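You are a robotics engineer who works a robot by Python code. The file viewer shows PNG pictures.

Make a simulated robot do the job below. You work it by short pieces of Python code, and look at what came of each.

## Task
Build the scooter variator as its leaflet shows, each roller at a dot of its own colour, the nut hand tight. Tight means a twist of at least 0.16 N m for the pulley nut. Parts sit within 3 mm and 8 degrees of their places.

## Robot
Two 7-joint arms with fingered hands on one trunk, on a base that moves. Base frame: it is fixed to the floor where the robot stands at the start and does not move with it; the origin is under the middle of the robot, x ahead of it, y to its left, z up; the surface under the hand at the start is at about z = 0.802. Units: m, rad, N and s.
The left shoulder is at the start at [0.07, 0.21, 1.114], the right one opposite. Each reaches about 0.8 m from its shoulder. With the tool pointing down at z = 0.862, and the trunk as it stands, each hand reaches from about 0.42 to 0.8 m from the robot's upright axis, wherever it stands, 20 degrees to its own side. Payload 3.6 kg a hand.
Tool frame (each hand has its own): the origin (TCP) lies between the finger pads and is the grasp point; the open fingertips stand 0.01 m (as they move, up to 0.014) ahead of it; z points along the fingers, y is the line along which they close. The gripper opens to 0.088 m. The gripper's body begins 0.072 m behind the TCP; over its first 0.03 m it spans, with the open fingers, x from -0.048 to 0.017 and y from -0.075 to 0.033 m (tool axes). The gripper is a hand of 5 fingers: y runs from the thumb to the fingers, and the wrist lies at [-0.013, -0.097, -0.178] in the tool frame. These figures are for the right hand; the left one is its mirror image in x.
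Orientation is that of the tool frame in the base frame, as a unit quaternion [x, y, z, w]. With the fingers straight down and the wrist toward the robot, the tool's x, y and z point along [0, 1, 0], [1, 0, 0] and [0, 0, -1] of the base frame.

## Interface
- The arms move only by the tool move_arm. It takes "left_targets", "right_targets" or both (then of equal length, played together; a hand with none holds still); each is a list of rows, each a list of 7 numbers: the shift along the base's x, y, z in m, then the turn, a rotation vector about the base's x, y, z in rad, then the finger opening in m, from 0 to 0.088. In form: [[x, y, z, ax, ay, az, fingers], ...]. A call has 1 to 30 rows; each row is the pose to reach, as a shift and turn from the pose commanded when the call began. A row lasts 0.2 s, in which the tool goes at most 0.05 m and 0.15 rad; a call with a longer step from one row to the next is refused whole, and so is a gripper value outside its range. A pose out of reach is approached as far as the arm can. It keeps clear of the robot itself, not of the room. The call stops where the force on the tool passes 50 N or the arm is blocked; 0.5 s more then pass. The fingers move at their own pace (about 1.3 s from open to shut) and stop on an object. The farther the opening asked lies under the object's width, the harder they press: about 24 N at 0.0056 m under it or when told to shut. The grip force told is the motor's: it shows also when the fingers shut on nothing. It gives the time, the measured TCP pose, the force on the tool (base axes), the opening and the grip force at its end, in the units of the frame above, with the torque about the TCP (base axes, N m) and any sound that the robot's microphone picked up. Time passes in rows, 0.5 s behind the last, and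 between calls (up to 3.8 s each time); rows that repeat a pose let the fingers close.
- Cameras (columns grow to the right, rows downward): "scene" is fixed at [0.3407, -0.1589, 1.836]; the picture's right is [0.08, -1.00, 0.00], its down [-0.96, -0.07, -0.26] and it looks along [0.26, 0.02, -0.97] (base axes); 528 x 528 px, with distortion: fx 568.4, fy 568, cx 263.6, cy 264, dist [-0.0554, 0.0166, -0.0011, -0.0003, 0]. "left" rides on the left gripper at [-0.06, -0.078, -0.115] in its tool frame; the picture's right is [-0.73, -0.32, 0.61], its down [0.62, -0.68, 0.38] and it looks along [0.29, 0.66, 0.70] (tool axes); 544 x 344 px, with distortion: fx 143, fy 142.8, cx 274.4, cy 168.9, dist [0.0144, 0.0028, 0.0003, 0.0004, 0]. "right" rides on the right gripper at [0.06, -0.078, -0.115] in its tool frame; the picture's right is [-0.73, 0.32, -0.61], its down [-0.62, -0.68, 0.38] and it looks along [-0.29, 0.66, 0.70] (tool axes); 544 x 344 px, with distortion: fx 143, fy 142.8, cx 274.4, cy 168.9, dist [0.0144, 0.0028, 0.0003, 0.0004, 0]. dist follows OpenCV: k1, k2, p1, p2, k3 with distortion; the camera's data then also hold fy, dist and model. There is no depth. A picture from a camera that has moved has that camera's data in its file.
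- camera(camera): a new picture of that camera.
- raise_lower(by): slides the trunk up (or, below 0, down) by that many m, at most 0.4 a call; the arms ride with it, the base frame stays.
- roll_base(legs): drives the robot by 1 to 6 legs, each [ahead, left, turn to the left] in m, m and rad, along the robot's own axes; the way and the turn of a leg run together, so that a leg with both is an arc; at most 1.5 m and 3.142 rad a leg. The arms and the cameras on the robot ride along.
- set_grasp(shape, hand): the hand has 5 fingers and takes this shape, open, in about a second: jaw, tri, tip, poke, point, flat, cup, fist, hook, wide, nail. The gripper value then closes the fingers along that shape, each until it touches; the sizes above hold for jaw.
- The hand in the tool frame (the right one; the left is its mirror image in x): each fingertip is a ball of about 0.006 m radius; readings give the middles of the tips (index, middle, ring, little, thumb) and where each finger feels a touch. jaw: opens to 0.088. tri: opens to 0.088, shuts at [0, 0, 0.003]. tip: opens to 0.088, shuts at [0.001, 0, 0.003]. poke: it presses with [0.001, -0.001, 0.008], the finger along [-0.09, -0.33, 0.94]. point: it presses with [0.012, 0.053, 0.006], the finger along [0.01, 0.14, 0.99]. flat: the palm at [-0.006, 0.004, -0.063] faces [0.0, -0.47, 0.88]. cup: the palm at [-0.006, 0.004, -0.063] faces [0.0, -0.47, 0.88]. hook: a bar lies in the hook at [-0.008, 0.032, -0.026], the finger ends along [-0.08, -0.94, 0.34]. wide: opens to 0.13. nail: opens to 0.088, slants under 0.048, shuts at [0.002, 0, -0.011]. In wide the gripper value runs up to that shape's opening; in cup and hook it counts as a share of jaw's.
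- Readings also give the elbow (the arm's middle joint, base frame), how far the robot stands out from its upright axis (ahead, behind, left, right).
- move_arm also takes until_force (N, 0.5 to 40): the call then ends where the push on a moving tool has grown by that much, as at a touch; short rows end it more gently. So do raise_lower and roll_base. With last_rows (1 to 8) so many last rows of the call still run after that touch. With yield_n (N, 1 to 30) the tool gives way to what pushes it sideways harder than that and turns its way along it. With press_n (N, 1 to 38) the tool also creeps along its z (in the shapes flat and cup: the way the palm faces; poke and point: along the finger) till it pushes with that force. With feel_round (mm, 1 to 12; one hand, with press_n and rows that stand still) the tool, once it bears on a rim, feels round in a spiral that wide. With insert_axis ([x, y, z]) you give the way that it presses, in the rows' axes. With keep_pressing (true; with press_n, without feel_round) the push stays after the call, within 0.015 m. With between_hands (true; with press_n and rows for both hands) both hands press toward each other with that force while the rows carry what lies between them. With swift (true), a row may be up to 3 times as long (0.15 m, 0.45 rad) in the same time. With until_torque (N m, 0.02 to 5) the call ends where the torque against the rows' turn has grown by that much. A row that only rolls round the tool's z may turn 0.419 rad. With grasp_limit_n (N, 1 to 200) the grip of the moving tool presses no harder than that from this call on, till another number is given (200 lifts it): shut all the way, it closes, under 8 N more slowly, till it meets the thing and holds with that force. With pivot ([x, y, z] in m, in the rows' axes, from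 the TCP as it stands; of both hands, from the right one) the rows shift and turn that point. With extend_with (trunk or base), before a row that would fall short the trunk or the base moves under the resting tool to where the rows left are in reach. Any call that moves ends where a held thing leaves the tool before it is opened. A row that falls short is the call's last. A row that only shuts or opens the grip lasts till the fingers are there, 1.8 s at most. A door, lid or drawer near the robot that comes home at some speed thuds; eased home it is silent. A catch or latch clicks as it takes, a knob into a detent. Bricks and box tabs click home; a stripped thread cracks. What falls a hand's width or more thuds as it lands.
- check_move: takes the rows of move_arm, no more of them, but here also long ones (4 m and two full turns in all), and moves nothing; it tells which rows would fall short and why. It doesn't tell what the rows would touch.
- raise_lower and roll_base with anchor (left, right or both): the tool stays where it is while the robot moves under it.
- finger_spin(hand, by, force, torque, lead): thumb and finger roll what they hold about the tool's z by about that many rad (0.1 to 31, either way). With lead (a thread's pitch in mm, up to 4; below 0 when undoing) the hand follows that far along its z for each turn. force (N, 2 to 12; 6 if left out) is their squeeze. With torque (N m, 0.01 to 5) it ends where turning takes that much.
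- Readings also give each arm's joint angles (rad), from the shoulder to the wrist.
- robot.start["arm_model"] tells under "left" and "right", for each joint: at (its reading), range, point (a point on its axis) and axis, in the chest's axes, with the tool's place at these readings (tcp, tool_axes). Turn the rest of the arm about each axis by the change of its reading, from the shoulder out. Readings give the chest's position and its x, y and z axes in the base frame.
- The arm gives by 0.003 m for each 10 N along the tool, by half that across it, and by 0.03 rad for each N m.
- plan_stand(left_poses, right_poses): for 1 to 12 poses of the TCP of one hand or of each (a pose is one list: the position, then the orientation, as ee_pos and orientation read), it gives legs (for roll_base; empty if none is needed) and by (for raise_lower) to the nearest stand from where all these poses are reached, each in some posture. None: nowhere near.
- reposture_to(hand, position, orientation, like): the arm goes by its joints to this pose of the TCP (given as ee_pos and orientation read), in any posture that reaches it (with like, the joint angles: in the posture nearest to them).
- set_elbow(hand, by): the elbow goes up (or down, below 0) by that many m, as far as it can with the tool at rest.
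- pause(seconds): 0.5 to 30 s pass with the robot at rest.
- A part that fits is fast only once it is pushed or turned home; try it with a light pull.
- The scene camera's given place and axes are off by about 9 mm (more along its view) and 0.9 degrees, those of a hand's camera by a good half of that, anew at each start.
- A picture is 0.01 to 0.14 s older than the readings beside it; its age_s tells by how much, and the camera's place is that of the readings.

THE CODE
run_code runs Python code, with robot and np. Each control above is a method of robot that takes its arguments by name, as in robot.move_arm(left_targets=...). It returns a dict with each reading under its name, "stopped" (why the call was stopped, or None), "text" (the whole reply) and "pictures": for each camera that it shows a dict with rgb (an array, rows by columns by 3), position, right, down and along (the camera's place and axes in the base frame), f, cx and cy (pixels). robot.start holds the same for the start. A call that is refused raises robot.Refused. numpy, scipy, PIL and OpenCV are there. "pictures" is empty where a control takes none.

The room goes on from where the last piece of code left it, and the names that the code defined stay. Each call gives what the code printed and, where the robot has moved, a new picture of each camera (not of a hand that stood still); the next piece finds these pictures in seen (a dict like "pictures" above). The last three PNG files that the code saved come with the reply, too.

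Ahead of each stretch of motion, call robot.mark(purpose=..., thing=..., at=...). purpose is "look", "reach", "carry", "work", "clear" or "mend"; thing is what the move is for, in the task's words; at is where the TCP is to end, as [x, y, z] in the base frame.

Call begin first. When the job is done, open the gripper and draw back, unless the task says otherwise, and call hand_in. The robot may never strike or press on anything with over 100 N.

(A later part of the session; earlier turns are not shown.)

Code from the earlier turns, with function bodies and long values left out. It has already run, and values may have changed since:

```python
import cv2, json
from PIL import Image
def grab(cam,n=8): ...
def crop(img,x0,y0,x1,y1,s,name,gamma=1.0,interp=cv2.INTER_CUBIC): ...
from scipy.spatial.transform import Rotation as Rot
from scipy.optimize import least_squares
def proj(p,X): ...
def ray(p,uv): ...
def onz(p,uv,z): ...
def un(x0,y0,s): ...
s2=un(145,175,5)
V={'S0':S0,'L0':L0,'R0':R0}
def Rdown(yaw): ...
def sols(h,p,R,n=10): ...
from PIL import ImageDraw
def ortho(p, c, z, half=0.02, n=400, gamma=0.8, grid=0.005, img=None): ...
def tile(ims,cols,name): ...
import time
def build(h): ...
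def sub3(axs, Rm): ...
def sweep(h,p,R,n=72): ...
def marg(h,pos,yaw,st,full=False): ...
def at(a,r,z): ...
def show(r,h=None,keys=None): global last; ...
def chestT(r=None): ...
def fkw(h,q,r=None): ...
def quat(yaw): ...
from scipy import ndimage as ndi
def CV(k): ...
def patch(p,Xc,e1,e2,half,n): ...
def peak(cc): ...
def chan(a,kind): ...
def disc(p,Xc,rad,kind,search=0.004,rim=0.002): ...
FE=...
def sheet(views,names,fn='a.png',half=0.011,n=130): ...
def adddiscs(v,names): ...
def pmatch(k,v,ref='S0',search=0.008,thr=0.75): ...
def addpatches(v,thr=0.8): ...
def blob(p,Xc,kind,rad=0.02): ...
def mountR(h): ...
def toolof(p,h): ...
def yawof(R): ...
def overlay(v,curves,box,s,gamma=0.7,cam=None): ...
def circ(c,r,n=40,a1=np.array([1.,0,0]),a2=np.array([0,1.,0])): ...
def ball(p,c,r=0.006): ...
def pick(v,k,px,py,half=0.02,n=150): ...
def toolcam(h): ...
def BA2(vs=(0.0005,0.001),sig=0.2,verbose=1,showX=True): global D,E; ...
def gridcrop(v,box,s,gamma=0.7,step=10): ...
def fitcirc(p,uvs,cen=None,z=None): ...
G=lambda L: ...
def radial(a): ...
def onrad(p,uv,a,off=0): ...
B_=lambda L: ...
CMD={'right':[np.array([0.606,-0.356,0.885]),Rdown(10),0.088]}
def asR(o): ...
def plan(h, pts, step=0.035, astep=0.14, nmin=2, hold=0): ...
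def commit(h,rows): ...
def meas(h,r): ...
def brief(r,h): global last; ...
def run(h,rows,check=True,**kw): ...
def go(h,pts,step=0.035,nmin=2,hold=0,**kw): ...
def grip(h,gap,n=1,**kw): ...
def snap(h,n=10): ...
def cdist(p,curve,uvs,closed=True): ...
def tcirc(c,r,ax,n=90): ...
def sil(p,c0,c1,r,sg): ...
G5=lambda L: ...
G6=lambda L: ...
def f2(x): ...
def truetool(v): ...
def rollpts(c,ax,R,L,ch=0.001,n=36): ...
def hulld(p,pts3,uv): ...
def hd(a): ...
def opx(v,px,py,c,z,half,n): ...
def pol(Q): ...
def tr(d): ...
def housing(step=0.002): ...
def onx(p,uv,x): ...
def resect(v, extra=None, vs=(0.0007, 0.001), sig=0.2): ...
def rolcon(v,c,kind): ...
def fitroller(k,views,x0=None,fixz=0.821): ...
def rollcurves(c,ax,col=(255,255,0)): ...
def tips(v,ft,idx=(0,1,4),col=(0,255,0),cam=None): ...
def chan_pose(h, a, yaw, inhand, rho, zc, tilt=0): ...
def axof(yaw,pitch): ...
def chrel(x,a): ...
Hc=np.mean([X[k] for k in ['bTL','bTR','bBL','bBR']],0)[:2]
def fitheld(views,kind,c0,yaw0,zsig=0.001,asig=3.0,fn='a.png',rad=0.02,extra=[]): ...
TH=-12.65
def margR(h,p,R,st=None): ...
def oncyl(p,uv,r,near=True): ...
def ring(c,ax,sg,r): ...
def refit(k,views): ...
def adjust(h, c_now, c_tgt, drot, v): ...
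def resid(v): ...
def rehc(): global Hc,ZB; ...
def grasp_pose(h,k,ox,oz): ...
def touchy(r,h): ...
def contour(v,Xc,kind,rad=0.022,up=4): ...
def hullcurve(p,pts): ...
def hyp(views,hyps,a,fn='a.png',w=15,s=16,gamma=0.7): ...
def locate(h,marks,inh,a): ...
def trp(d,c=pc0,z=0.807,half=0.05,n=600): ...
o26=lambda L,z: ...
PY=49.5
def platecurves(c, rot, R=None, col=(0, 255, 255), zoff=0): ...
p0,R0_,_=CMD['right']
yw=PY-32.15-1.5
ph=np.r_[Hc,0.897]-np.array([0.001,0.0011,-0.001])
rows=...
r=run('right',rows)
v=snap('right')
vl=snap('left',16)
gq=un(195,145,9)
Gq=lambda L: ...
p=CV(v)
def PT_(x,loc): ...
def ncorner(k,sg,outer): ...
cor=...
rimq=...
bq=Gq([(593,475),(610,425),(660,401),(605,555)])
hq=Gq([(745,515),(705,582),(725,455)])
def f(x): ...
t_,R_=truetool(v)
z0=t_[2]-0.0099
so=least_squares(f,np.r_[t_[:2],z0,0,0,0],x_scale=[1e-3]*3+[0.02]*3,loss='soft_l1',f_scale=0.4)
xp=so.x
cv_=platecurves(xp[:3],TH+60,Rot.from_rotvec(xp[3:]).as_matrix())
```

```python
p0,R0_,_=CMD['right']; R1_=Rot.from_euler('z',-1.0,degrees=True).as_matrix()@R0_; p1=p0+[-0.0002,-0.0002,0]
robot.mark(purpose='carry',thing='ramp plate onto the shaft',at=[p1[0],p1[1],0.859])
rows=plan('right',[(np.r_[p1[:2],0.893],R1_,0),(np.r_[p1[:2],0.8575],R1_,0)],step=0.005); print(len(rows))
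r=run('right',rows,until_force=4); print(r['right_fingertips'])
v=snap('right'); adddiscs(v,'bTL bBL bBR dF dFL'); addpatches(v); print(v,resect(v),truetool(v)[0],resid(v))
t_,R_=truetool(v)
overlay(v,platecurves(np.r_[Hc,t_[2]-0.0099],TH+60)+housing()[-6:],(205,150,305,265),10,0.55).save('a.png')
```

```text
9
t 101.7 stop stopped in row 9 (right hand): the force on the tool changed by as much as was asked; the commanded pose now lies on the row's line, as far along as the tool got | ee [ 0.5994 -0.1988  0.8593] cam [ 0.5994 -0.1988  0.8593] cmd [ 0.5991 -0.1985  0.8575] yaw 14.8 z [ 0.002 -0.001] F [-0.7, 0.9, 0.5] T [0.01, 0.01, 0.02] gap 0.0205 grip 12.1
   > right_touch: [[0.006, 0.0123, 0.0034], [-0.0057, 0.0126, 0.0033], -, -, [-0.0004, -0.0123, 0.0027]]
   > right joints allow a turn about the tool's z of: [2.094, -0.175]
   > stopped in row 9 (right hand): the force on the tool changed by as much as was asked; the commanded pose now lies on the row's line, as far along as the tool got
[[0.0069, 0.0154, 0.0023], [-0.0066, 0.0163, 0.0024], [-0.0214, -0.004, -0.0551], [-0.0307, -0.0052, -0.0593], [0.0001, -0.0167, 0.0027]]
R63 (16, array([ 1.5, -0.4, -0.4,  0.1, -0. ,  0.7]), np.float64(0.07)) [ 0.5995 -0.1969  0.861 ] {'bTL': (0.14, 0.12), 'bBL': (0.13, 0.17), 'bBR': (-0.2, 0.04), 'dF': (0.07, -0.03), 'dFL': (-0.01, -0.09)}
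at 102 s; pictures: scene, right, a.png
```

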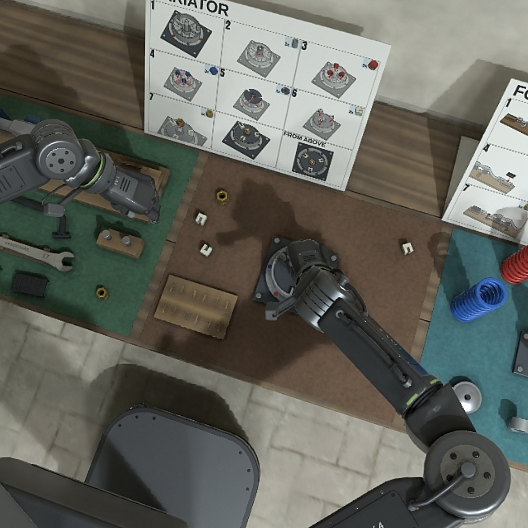

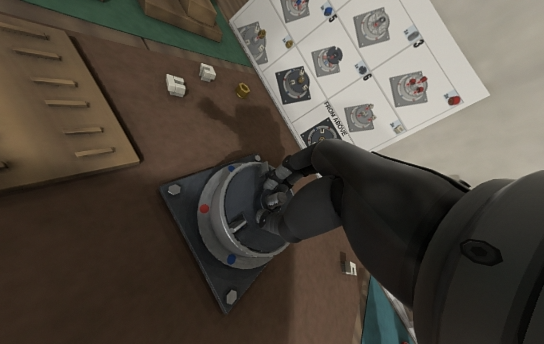

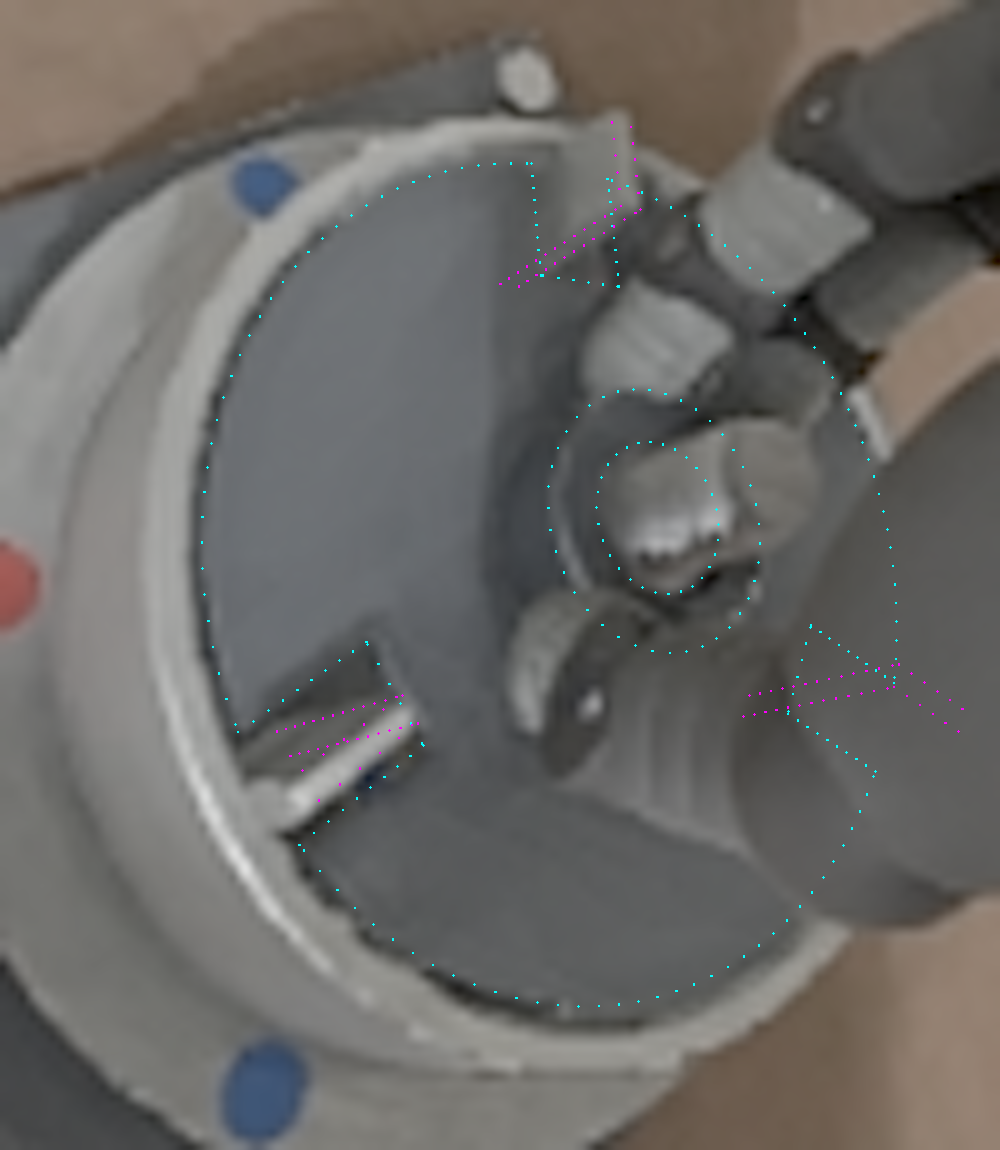

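```python
sl={k:onz(CV('S0'),s2(*uv),0.817)[0] for k,uv in dict(A=(281,218),B=(306,374),C=(1313,366)).items()}; print(sl)
def look(v,c,half=0.02,n=300,gamma=0.9):
    # picture as from the camera's place, upright, centred on c
    p=CV(v); d=c-p['position']; dist=np.linalg.norm(d); d/=dist; e1=np.cross(d,[0,0,1.]); e1/=np.linalg.norm(e1); e2=np.cross(d,e1)
    a_=patch(p,c,e1,e2,half,n); im=Image.new('RGB',(n,n)) if a_ is None else Image.fromarray((255*(np.clip(a_,0,255)/255)**gamma).astype(np.uint8))
    ImageDraw.Draw(im).text((2,2),'%s az%.0f el%.0f'%(v,np.degrees(np.arctan2(-d[1],-d[0])),np.degrees(np.arcsin(-d[2]))),fill=(255,255,0)); return im
c_=lambda k:sl[k]-[0,0,0.007]
tile([look(v_,c_('B'),0.016) for v_ in ['R21','R7','R63','R19','R51','R15','L34','L27','L37','R53']]+[look(v_,c_('A'),0.016) for v_ in ['R21','R63','R19','R15','R53']]+[look(v_,c_('C'),0.016) for v_ in ['R2','R63','L37','L39','R7']],5,'a.png')
```

```text
{'A': array([ 0.6968, -0.0074,  0.817 ]), 'B': array([ 0.6359, -0.0242,  0.817 ]), 'C': array([ 0.6734, -0.4017,  0.817 ])}
at 102 s; pictures: a.png
```

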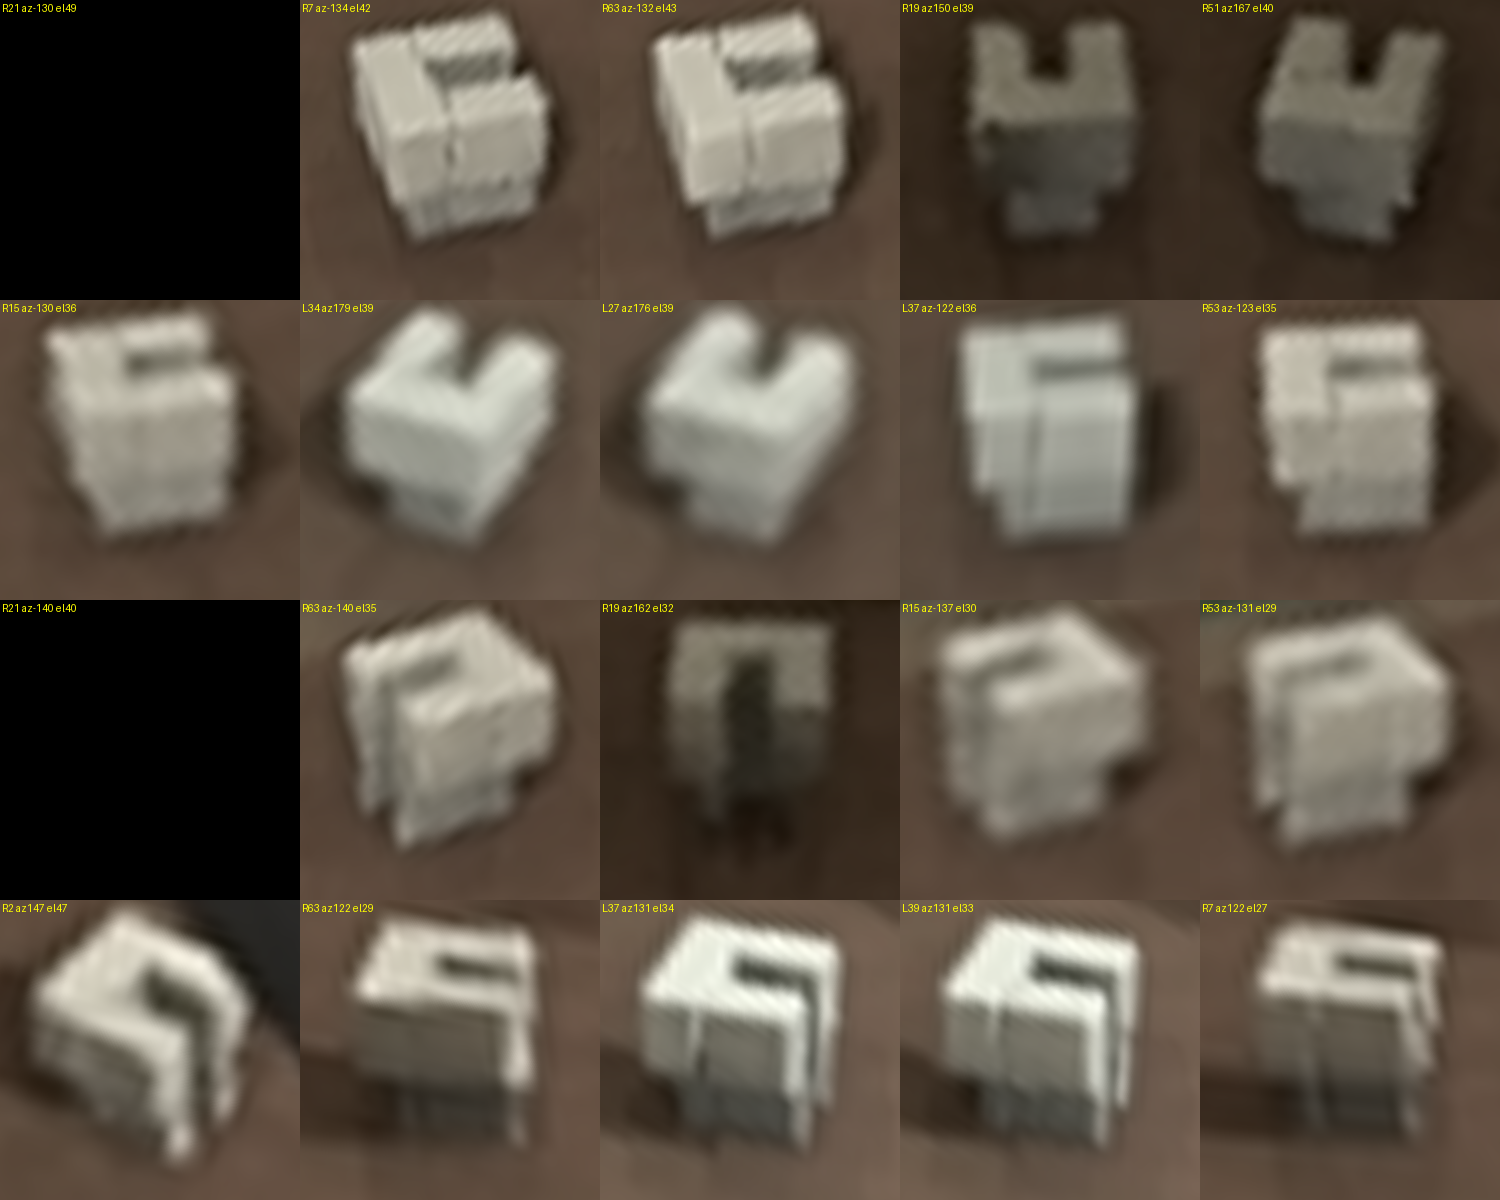

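```python
def slboxes(g):
    W,L,H,w,l,h,sw,sd=g   # origin: top centre of the head; +x toward the slot's mouth
    f_=L/2
    return [((-f_,-W/2,-H),(f_-sd,W/2,0),0),((f_-sd,sw/2,-H),(f_,W/2,0),0),((f_-sd,-W/2,-H),(f_,-sw/2,0),0),
            ((f_-l,-w/2,-H-h),(f_-sd,w/2,-H),1),((f_-sd,sw/2,-H-h),(f_,w/2,-H),1),((f_-sd,-w/2,-H-h),(f_,-sw/2,-H),1)]
class Ren:
    def __init__(s,v,c,rad=0.017,ss=4,blur=None,occ=None,gamma=1.0):
        s.v=v; p=s.p=CV(v); b_=proj(p,ball(p,np.array(c),rad)); h,w=V[v]['f32'].shape[:2]
        s.x0,s.y0=np.maximum(np.floor(b_.min(0)).astype(int),0); s.x1,s.y1=np.minimum(np.ceil(b_.max(0)).astype(int),[w,h]); s.ss=ss
        xs=s.x0+(np.arange((s.x1-s.x0)*ss)+.5)/ss-.5; ys=s.y0+(np.arange((s.y1-s.y0)*ss)+.5)/ss-.5; gx,gy=np.meshgrid(xs,ys); s.sh=gx.shape
        s.d=ray(p,np.c_[gx.ravel(),gy.ravel()]).astype(np.float32); s.img=V[v]['f32'][s.y0:s.y1,s.x0:s.x1].astype(float)
        s.blur=blur or {'R':0.55,'L':0.8,'S':0.5}[v[0]]; s.occ=np.zeros(s.img.shape[:2],bool) if occ is None else occ(s); s.clip=None
    def ids(s,boxes,T,R,sw):
        o=((s.p['position']-T)@R).astype(np.float32); d=s.d@R.astype(np.float32); inv=1/np.where(np.abs(d)<1e-9,1e-9,d); best=np.full(len(d),9.,np.float32); idd=np.full(len(d),-1)
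        for lo,hi,cl in boxes:
            t1=(np.float32(lo)-o)*inv; t2=(np.float32(hi)-o)*inv; tn=np.minimum(t1,t2); te=tn.max(1); tx=np.maximum(t1,t2).min(1); m=(te<tx)&(te<best)&(te>0)
            ax=tn[m].argmax(1); P_=o+d[m]*te[m,None]; inner=(np.abs(P_[:,1])<sw/2+1e-5)&(ax<2)&(P_[:,0]>lo_x[0])
            best[m]=te[m]; idd[m]=np.where(inner,6+ax,ax+3*cl)
        return idd.reshape(s.sh)
    def masks(s,boxes,T,R,sw):
        idd=s.ids(boxes,T,R,sw); hh,ww=s.img.shape[:2]; out=[]
        for k in range(8):
            m=(idd==k).astype(np.float32)
            out.append(cv2.resize(cv2.GaussianBlur(m,(0,0),s.blur*s.ss),(ww,hh),interpolation=cv2.INTER_AREA) if m.any() else np.zeros((hh,ww),np.float32))
        return np.stack(out,-1)
    def setup(s,M):
        al=M.sum(-1); near=ndi.binary_dilation(al>0.3,iterations=1); s.reg=ndi.binary_dilation(al>0.3,iterations=2)&~s.occ; wt=(~ndi.binary_dilation(al>0.12,iterations=1)&~s.occ)*1.
        s.bg=np.stack([(ndi.gaussian_filter(s.img[...,c]*wt,1.2)+1e-3*ndi.gaussian_filter(s.img[...,c]*wt,5))/(ndi.gaussian_filter(wt,1.2)+1e-3*ndi.gaussian_filter(wt,5)+1e-12) for c in range(3)],-1)
    def res(s,M,show=False):
        al=M.sum(-1); y=(s.img-(1-al)[...,None]*s.bg)[s.reg]; A=M[s.reg].astype(float); col=np.linalg.solve(A.T@A+0.02*np.eye(8),A.T@y+0.02*y.max(0)*0.6)
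        if show: return M@col+(1-al)[...,None]*s.bg
        return ((y-A@col)/max(y[:,1].max(),40)).ravel()
lo_x=[0.]
def slM(rn,g,T,R): lo_x[0]=g[1]/2-g[7]-1e-4; return rn.masks(slboxes(g),T,R,g[6])
Rz=lambda a_:Rot.from_euler('z',a_,degrees=True).as_matrix()
def gn(f,x,steps,it=6,lam=0.05,hub=0.08):
    x=np.array(x,float); steps=np.array(steps,float)
    for i in range(it):
        r0=f(x,True); J=np.stack([(f(x+np.eye(len(x))[j]*steps[j],False)-f(x-np.eye(len(x))[j]*steps[j],False))/2 for j in range(len(x))],1)
        w=1/np.maximum(1,np.abs(r0)/hub); Hh=J.T@(J*w[:,None]); dx=-np.linalg.solve(Hh+lam*np.diag(np.diag(Hh))*0.1+1e-6*np.eye(len(x)),J.T@(w*r0)); dx=np.clip(dx,-4,4); x+=dx*steps
    return x,np.sqrt(np.mean(r0**2)),np.sqrt(np.diag(np.linalg.inv(Hh+1e-6*np.eye(len(x)))))*steps*np.sqrt(np.mean(r0**2))*1.7
def cmpim(rn,M,s=8):
    return [Image.fromarray(cv2.resize(np.clip(q,0,255).astype(np.uint8),None,fx=s,fy=s,interpolation=cv2.INTER_CUBIC)) for q in (rn.img*np.where(rn.occ,0.45,1)[...,None],rn.res(M,True))]
rens=[Ren(k,c_('B')) for k in ['R7','R63','R19','R51','R15','L34','L37','R53','S0']]
def f(x,st):
    o=[]
    for i,rn in enumerate(rens):
        M=slM(rn,x[4:],x[:3],Rz(x[3]))
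        if st: rn.setup(M)
        o.append(rn.res(M))
    return np.concatenate(o)
t=time.time()
x,rms,sd=gn(f,[*sl['B'][:2],0.8205,-28,0.016,0.017,0.01,0.0097,0.0135,0.008,0.0045,0.0105],[3e-4]*3+[1.5]+[4e-4]*8,it=7); print(time.time()-t,rms); print(x); print(sd)
SG=x[4:].copy(); SP={'B':x[:4].copy()}
tile(sum([cmpim(rn,slM(rn,x[4:],x[:3],Rz(x[3])),7) for rn in rens],[]),6,'a.png')
```

```text
26.565109968185425 0.0612694860866814
[  0.6355  -0.0243   0.8207 -27.1866   0.0157   0.0163   0.0088   0.009    0.0133   0.0086   0.0051   0.0103]
[0.     0.     0.     0.1676 0.0001 0.     0.0001 0.0002 0.0001 0.0001 0.0001 0.0001]
at 102 s; pictures: a.png
```

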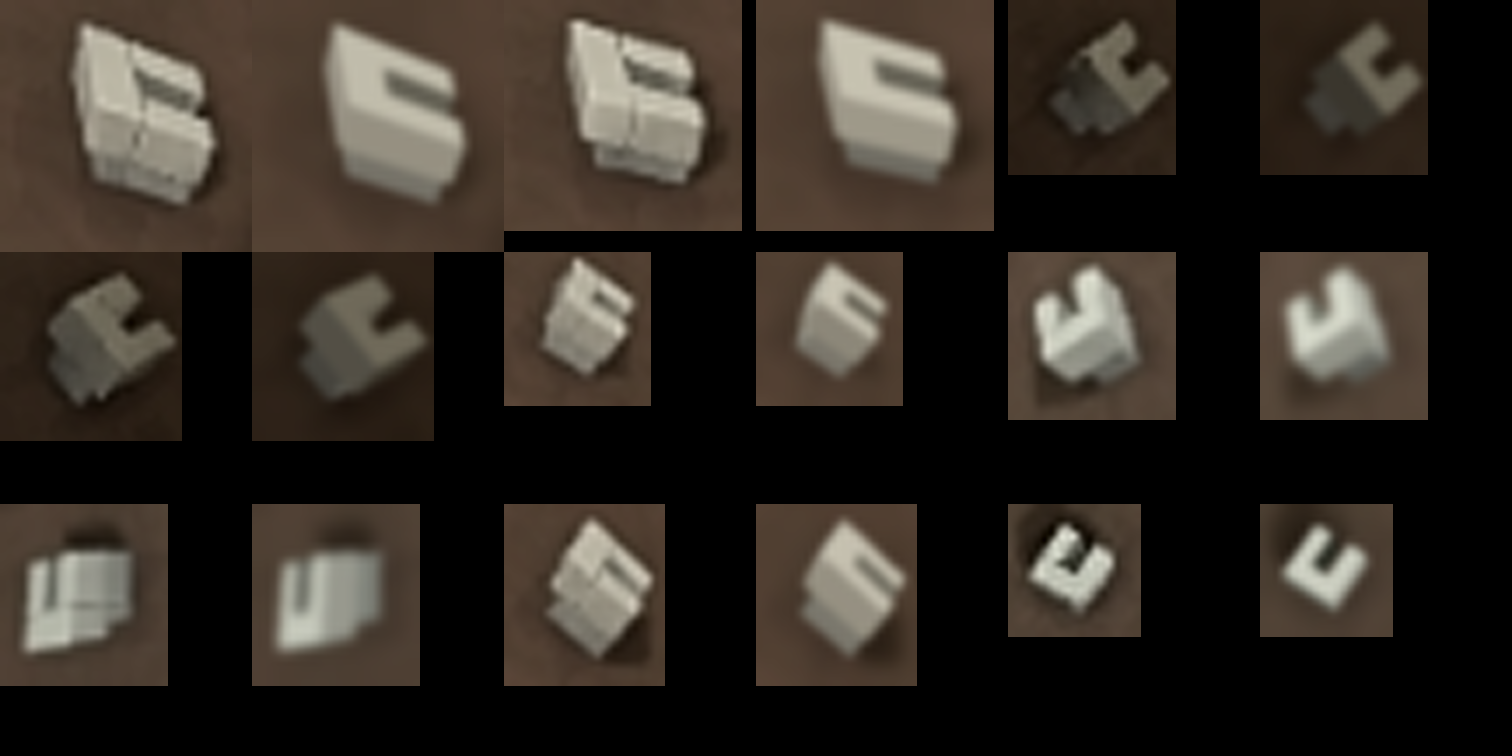

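```python
def fitsl(k,views,x0,it=5):
    rens=[Ren(q,np.r_[x0[:2],0.812]) for q in views]
    def f(x,st):
        o=[]
        for rn in rens:
            M=slM(rn,SG,x[:3],Rz(x[3]))
            if st: rn.setup(M)
            o.append(rn.res(M))
        return np.concatenate(o)
    x,rms,sd=gn(f,x0,[3e-4]*3+[1.5],it=it); print(k,x,round(rms,3)); return x
SP['A']=fitsl('A',['R7','R63','R19','R51','R15','R53','S0','L27'],[0.6975,-0.007,0.8207,160])
SP['C']=fitsl('C',['R63','L37','L39','R7','S0','L30','R5'],[0.674,-0.402,0.8207,202])
CMD['right'][0][2]=0.8598
robot.mark(purpose='clear',thing='ramp plate',at=[0.635,-0.36,0.895])
r=grip('right',0.032)
p0,R0_,_=CMD['right']
rows=plan('right',[(p0+[0,0,0.018],R0_,0.032),(p0+[0.003,-0.02,0.042],12,0.034),(np.array([0.622,-0.30,0.903]),2,0.04),(np.array([0.635,-0.36,0.895]),-8,0.04)],step=0.035)
r=run('right',rows); print(r['right_joint angles'])
robot.mark(purpose='reach',thing='slider',at=[*SP['C'][:2],0.82])
r=robot.set_grasp(shape='tip',hand='right'); CMD['right'][2]=0.088; brief(r,'right')
v=snap('right'); V['S70']=grab('scene',8); print(v); sheet([v],list(FE),'c.png')
```

```text
A [  0.6966  -0.0074   0.8207 160.839 ] 0.059
C [  0.6739  -0.401    0.8203 201.8687] 0.059
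t 103.4 stop None | ee [ 0.5993 -0.1991  0.8592] cam [ 0.5993 -0.1991  0.8592] cmd [ 0.5991 -0.1985  0.8598] yaw 14.8 z [ 0.002 -0.001] F [0.2, 0.0, -0.3] T [0.01, -0.02, 0.02] gap 0.0323 grip 0.0
   > right_mean force: [0.06, 0.37, 0.31]
   > right joints allow a turn about the tool's z of: [2.094, -0.175]
t 105.5 stop None | ee [ 0.6363 -0.3581  0.8961] cam [ 0.6363 -0.3581  0.8961] cmd [ 0.635 -0.36   0.895] yaw -8.0 z [ 0.003 -0.   ] F [0.5, 0.5, 1.0] T [-0.01, 0.01, -0.02] gap 0.0394 grip 0.1
   > right joints allow a turn about the tool's z of: [1.571, -1.396]
[1.808, 0.96, -2.042, 1.55, 1.316, -0.74, 0.668]
t 106.4 stop None | ee [ 0.6363 -0.3582  0.8961] cam [ 0.6363 -0.3582  0.8961] cmd [ 0.635 -0.36   0.895] yaw -8.0 z [0. 0.] F [1.3, 0.1, 0.6] T [0.01, 0.0, 0.0] gap 0.0777 grip 0.0
R64
at 107 s; pictures: scene, right, c.png
```

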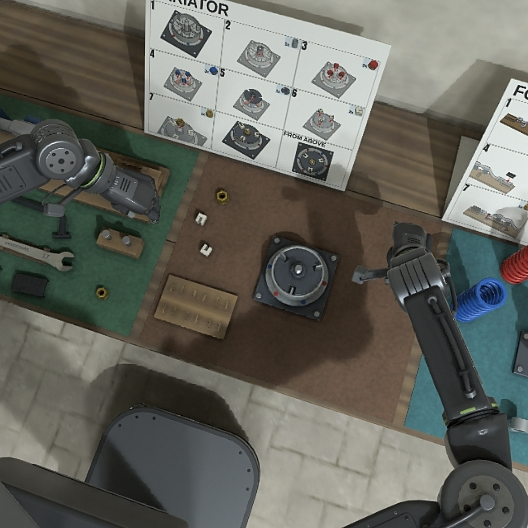

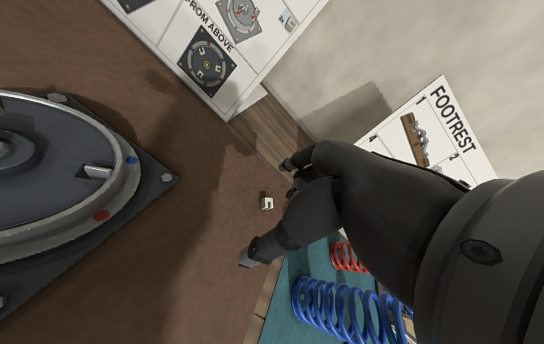

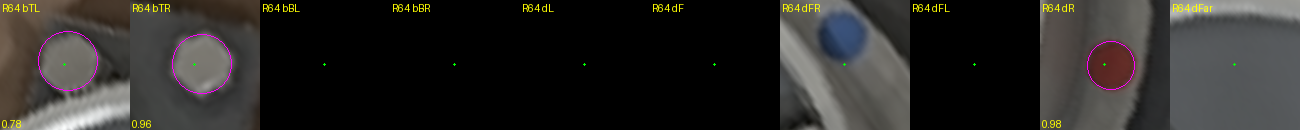

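```python
import inspect
s=grab('scene',8)
print(type(s), s.keys() if hasattr(s,'keys') else None)
vL=snap('left',10); vR=snap('right',10)
print(vL,vR)
from PIL import Image
import cv2
def save(img,name,s=2,gamma=0.8):
    im=np.clip(np.asarray(img,float)/255,0,1)**gamma*255
    im=cv2.resize(im.astype(np.uint8),None,fx=s,fy=s,interpolation=cv2.INTER_CUBIC)
    Image.fromarray(im).save(name)
save(s['rgb'],'a.png',2)
save(V[vL]['rgb'],'b.png',2)
save(V[vR]['rgb'],'c.png',2)
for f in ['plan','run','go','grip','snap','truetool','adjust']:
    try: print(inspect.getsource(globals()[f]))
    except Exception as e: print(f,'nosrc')
```

```text
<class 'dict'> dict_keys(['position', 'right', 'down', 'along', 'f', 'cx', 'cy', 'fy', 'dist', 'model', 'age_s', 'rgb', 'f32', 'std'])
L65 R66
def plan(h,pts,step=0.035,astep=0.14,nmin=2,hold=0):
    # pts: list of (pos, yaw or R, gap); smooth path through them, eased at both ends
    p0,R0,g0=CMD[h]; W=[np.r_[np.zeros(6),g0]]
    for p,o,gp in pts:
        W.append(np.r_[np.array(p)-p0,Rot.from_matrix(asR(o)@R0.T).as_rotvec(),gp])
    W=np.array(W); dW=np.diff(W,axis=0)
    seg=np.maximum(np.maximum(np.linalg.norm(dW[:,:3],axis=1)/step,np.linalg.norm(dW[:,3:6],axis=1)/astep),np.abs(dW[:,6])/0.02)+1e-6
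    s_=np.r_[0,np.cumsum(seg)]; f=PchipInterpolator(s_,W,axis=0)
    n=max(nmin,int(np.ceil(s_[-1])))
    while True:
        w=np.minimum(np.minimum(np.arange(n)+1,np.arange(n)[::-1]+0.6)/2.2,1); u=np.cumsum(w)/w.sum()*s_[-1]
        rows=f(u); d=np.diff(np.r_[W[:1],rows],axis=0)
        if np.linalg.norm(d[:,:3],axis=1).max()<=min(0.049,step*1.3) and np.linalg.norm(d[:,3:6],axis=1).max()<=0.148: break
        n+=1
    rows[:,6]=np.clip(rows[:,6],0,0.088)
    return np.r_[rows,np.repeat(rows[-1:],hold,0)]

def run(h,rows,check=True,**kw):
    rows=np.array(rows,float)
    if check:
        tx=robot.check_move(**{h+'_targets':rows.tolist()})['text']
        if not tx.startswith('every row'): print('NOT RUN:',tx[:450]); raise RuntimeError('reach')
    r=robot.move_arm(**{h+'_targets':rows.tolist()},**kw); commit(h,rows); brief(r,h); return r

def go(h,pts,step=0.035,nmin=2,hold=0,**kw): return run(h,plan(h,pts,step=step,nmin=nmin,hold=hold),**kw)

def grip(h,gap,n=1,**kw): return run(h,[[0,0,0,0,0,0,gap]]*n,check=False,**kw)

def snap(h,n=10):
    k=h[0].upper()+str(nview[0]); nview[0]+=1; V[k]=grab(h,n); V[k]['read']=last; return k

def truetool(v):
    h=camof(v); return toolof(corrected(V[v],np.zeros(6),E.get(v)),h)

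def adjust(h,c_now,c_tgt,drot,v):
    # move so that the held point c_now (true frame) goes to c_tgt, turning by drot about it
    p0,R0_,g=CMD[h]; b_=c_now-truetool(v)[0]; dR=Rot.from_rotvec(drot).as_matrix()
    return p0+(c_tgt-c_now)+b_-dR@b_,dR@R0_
at 107 s; pictures: a.png, b.png, c.png
```

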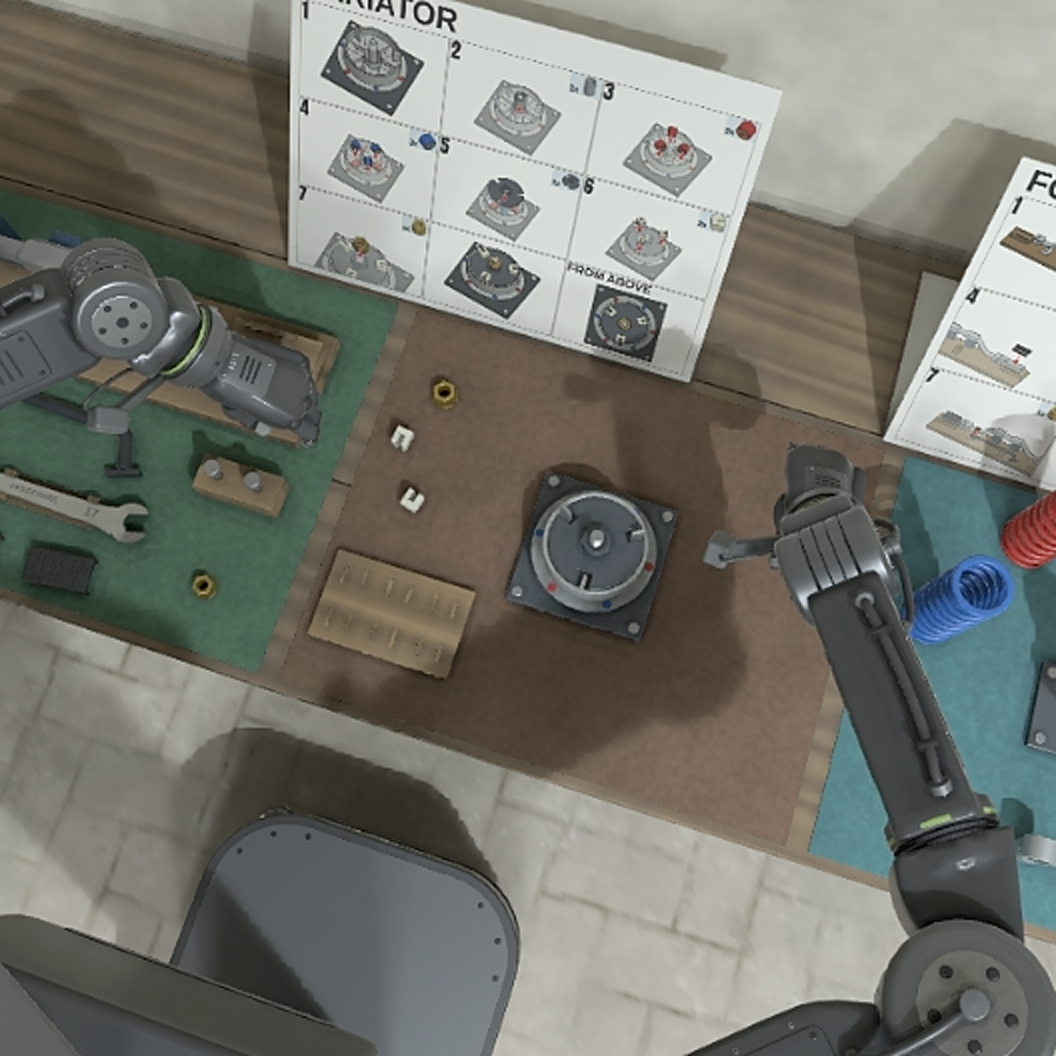

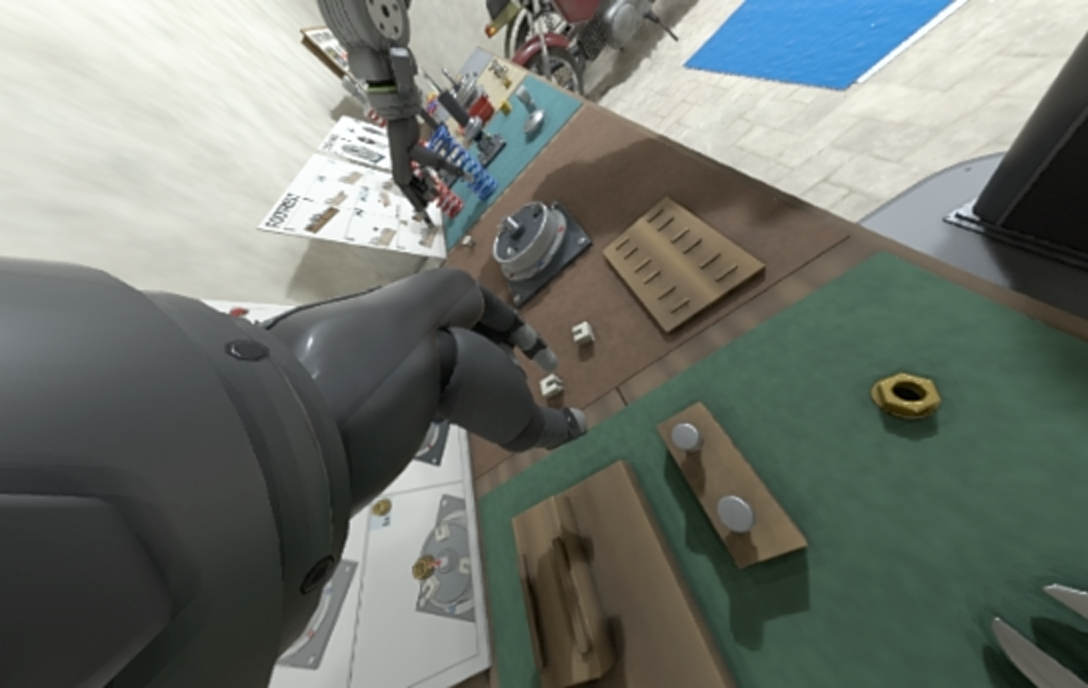

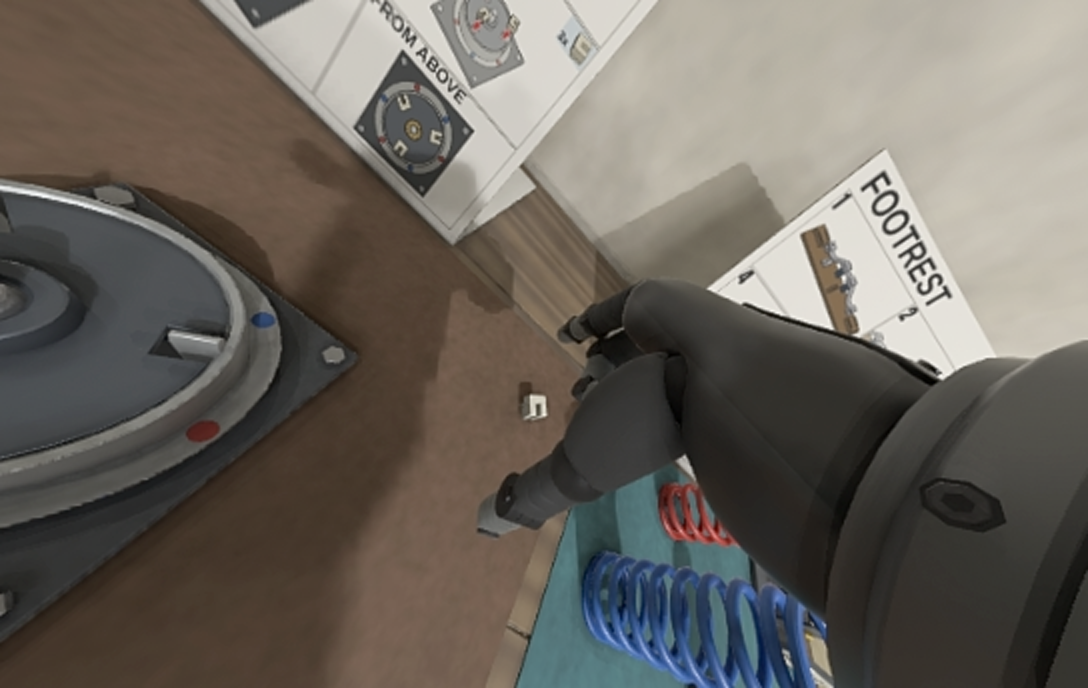

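```python
V['S71']=s
print(addpatches('R66')); adddiscs('R66','bTR dR'); print(resect('R66'),resid('R66'))
ribs=housing()[-6:]
pc=platecurves([*Hc,0.851],TH+60)
im1=overlay('R66',ribs+pc,(60,145,130,200),10)
im0=crop(V['R66']['f32'],60,145,130,200,10,None,0.7)
tile([im0,im1],2,'a.png')
a=ortho(CV('S71'),Hc,0.851,half=0.052,n=700,grid=0)
def draw_o(im,curves,c,half,n):
    d=ImageDraw.Draw(im)
    for pts,col in curves:
        for q in pts:
            x=n/2-(q[1]-c[1])/half*n/2-0.5; y=n/2-(q[0]-c[0])/half*n/2-0.5
            d.ellipse([x-0.8,y-0.8,x+0.8,y+0.8],fill=col)
    return im
uv=proj(CV('S71'),np.r_[Hc,0.851])[0]; print(uv)
b=overlay('S71',ribs+pc,(int(uv[0])-35,int(uv[1])-35,int(uv[0])+35,int(uv[1])+35),10)
c=crop(V['S71']['f32'],int(uv[0])-35,int(uv[1])-35,int(uv[0])+35,int(uv[1])+35,10,None,0.7)
tile([c,b],2,'b.png')
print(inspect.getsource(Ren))
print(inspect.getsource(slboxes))
```

```text
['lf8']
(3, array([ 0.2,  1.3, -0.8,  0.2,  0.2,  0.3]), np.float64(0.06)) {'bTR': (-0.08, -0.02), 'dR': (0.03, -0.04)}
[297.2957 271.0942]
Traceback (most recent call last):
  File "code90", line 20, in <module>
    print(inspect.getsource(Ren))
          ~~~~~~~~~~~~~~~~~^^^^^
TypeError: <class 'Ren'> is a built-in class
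at 107 s; pictures: a.png, b.png
```

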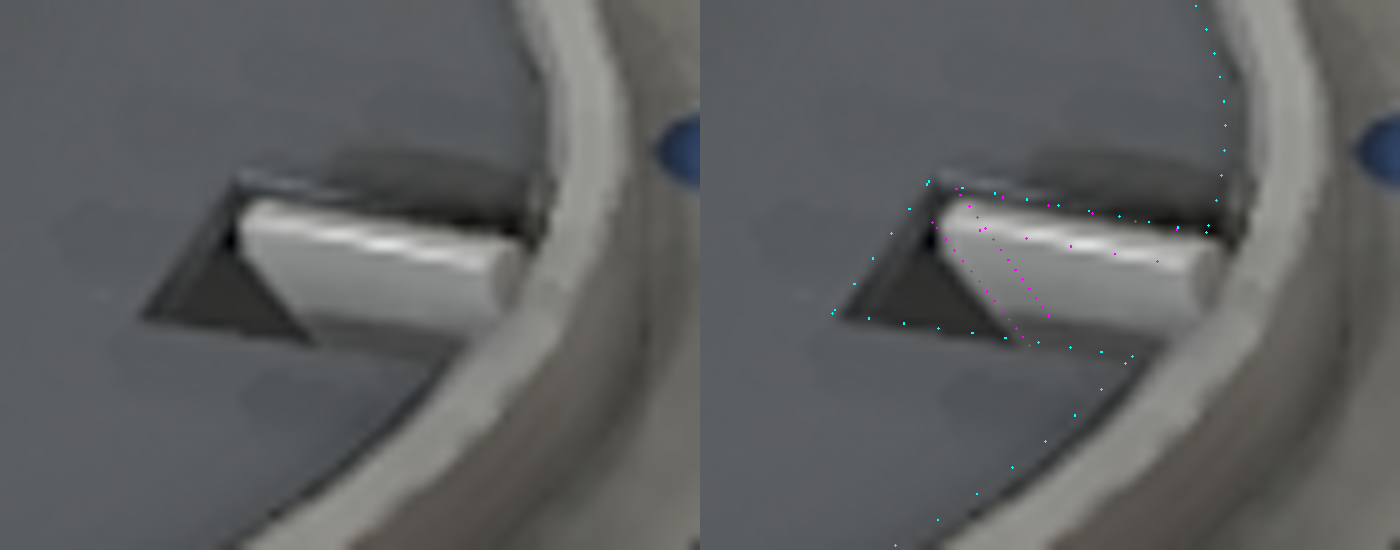

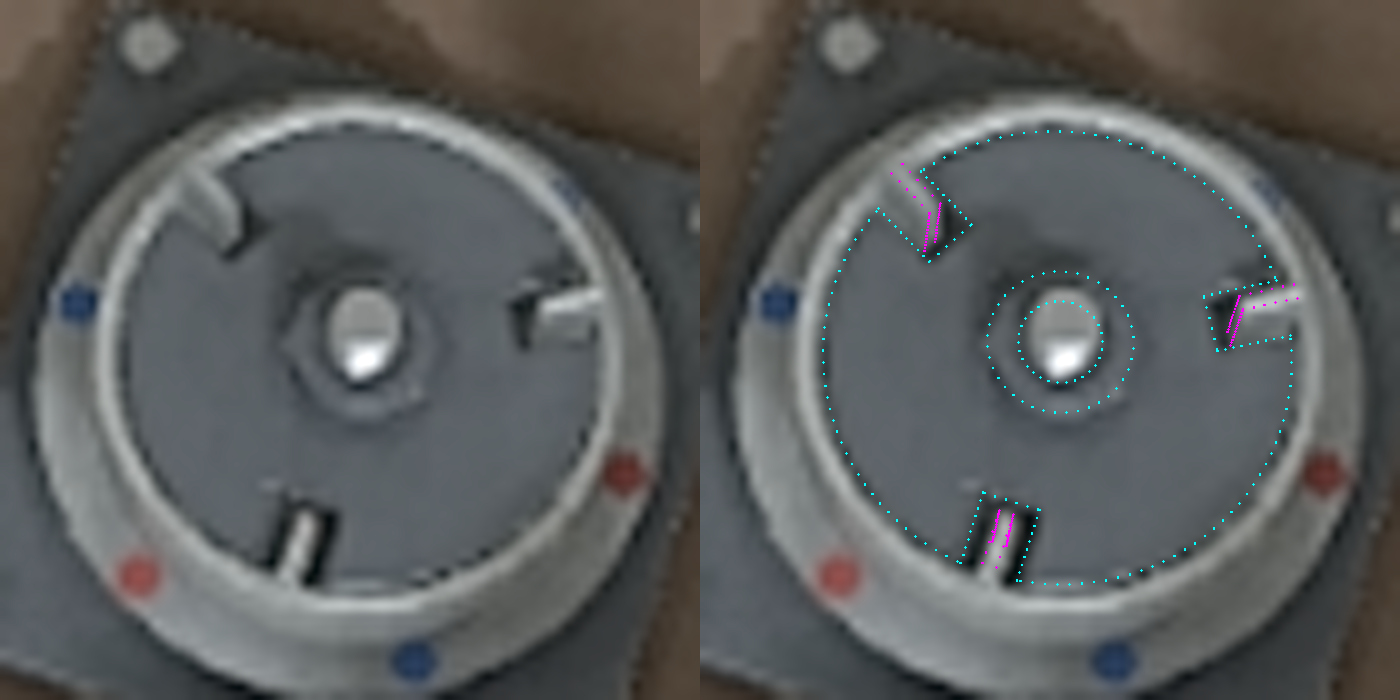

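```python
r=robot.camera(camera='left')
print(last['text'][:3500])
```

```text
time: 106.4
left_ee_pos: [0.6544, 0.0767, 0.921]
left_orientation: [0.996, -0.087, 0.002, -0.001]
left_force: [0.0, -0.1, 0.0]
left_ft_torque: [0.01, -0.01, 0.02]
left_finger_gap: 0.0247
left_finger_force: 0.1
left_shape: tip
left_fingertips: [[0.0009, 0.0198, 0.0037], [0.0068, -0.0029, -0.04], [0.0216, -0.0052, -0.0461], [0.0316, -0.0065, -0.0516], [0.0003, -0.0217, 0.0023]]
left_joint angles: [1.58, 0.752, -1.632, 1.513, 2.068, -1.066, -0.901]
left_elbow: [0.4972, 0.3975, 1.1152]
right_ee_pos: [0.6363, -0.3582, 0.8961]
right_orientation: [0.755, 0.656, 0.0, 0.0]
right_force: [1.3, 0.1, 0.6]
right_ft_torque: [0.01, 0.0, 0.0]
right_finger_gap: 0.0777
right_finger_force: 0.0
right_shape: tip
right_fingertips: [[0.002, 0.0503, 0.0026], [-0.0074, -0.0028, -0.0354], [-0.0213, -0.0064, -0.0459], [-0.0295, -0.0067, -0.0521], [0.0001, -0.0503, 0.0008]]
right_joint angles: [1.808, 0.96, -2.042, 1.548, 1.318, -0.74, 0.667]
right_elbow: [0.2572, -0.4159, 1.1492]
trunk travel left (down, up): [-0.653, 0.287]
robot x, y, heading: [0.099, 0.079, -0.229]
stands out: [0.678, 0.267, 0.466, 0.52]
chest position: [0.1034, 0.0783, 1.1166]
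chest axes: [[0.9742, -0.2256, -0.0033], [0.2256, 0.9742, 0.0004], [0.0031, -0.0011, 1.0]]
at 107 s; pictures: none, as the robot has not moved
```

```python
B=SP['B']; yB=B[3]-90
off=Rdown(yB)@np.array([0.0006,-0.0008,0])   # middle between the two tips
pB=np.r_[B[:2],0.8207]-off-np.array([-0.001,0.0024,0.0015])
print(pB,yB)
robot.mark(purpose='reach',thing='slider',at=[float(q) for q in pB])
r=go('left',[(pB+[0.002,0.012,0.045],yB+2,0.028),(pB+[0,0,0.017],yB,0.028)])
vL=snap('left',12); print(vL)
print(addpatches(vL))
save(V[vL]['rgb'],'a.png',2)
print(last['left_fingertips'])
```

```text
[ 0.6356 -0.0271  0.8192] -117.1865838503749
t 108.1 stop None | ee [ 0.6349 -0.0259  0.8363] cam [ 0.6349 -0.0259  0.8363] cmd [ 0.6356 -0.0271  0.8362] yaw -117.1 z [-0.002 -0.001] F [0.0, 0.3, 0.2] T [0.02, 0.01, 0.0] gap 0.0247 grip 0.0
   > left joints allow a turn about the tool's z of: [0.524, -0.698]
L67
[]
[[0.0009, 0.0198, 0.0037], [0.0068, -0.0029, -0.04], [0.0216, -0.0052, -0.0461], [0.0316, -0.0065, -0.0516], [0.0003, -0.0217, 0.0023]]
at 116 s; pictures: scene, left, a.png
```

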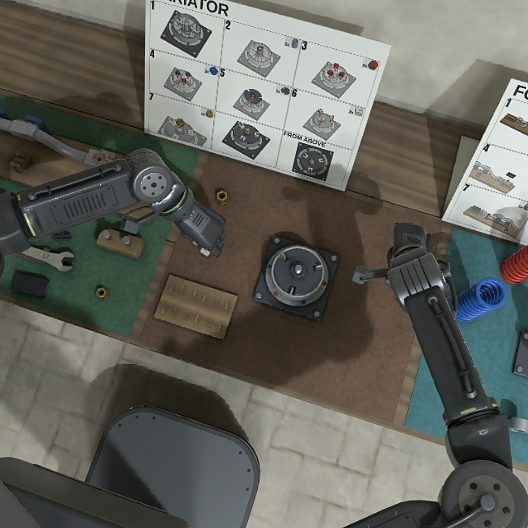

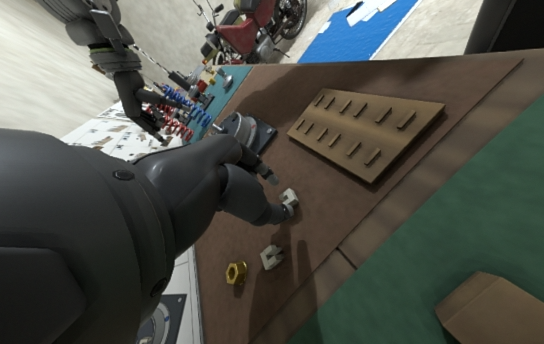

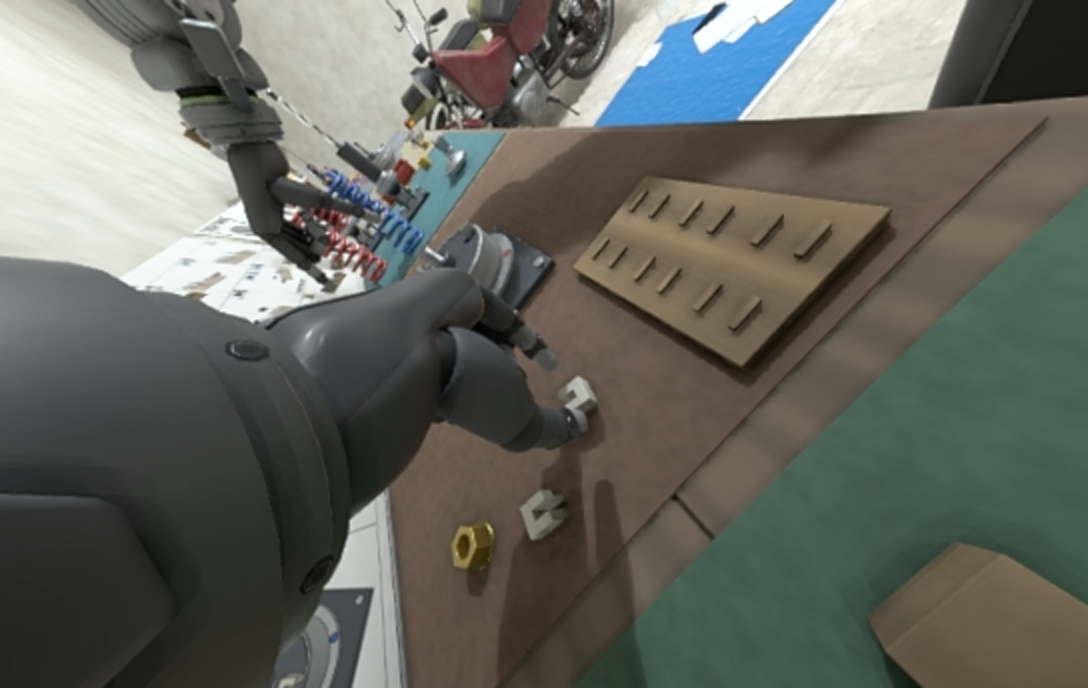

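```python
def sledges(T,R,g=SG,step=0.0012):
    W,L,H,w,l,h,sw,sd=g; P=[]
    def seg(a,b):
        a=np.array(a,float);b=np.array(b,float);n=max(2,int(np.linalg.norm(b-a)/step)+1); P.extend(a+(b-a)*t for t in np.linspace(0,1,n))
    top=[(-L/2,-W/2),(L/2,-W/2),(L/2,-sw/2),(L/2-sd,-sw/2),(L/2-sd,sw/2),(L/2,sw/2),(L/2,W/2),(-L/2,W/2)]
    for i in range(8): seg((*top[i],0),(*top[(i+1)%8],0))
    n1=len(P)
    for c in [top[0],top[1],top[6],top[7]]: seg((*c,0),(*c,-H))
    for i in (0,1,5,6,7): seg((*top[i],-H),(*top[(i+1)%8],-H))
    P=np.array(P)@np.array(R).T+T
    return [(P[:n1],(255,0,0)),(P[n1:],(0,120,255))]
cv=sledges(SP['B'][:3],Rz(SP['B'][3]))+sledges(SP['A'][:3],Rz(SP['A'][3]))+tips('L67',last['left_fingertips'],(0,4))
tile([crop(V['L67']['f32'],250,165,310,275,8,None,0.8),overlay('L67',cv,(250,165,310,275),8,0.8)],2,'a.png')
print(truetool('L67')[0])
```

```text
[ 0.635  -0.0252  0.8371]
at 116 s; pictures: a.png
```

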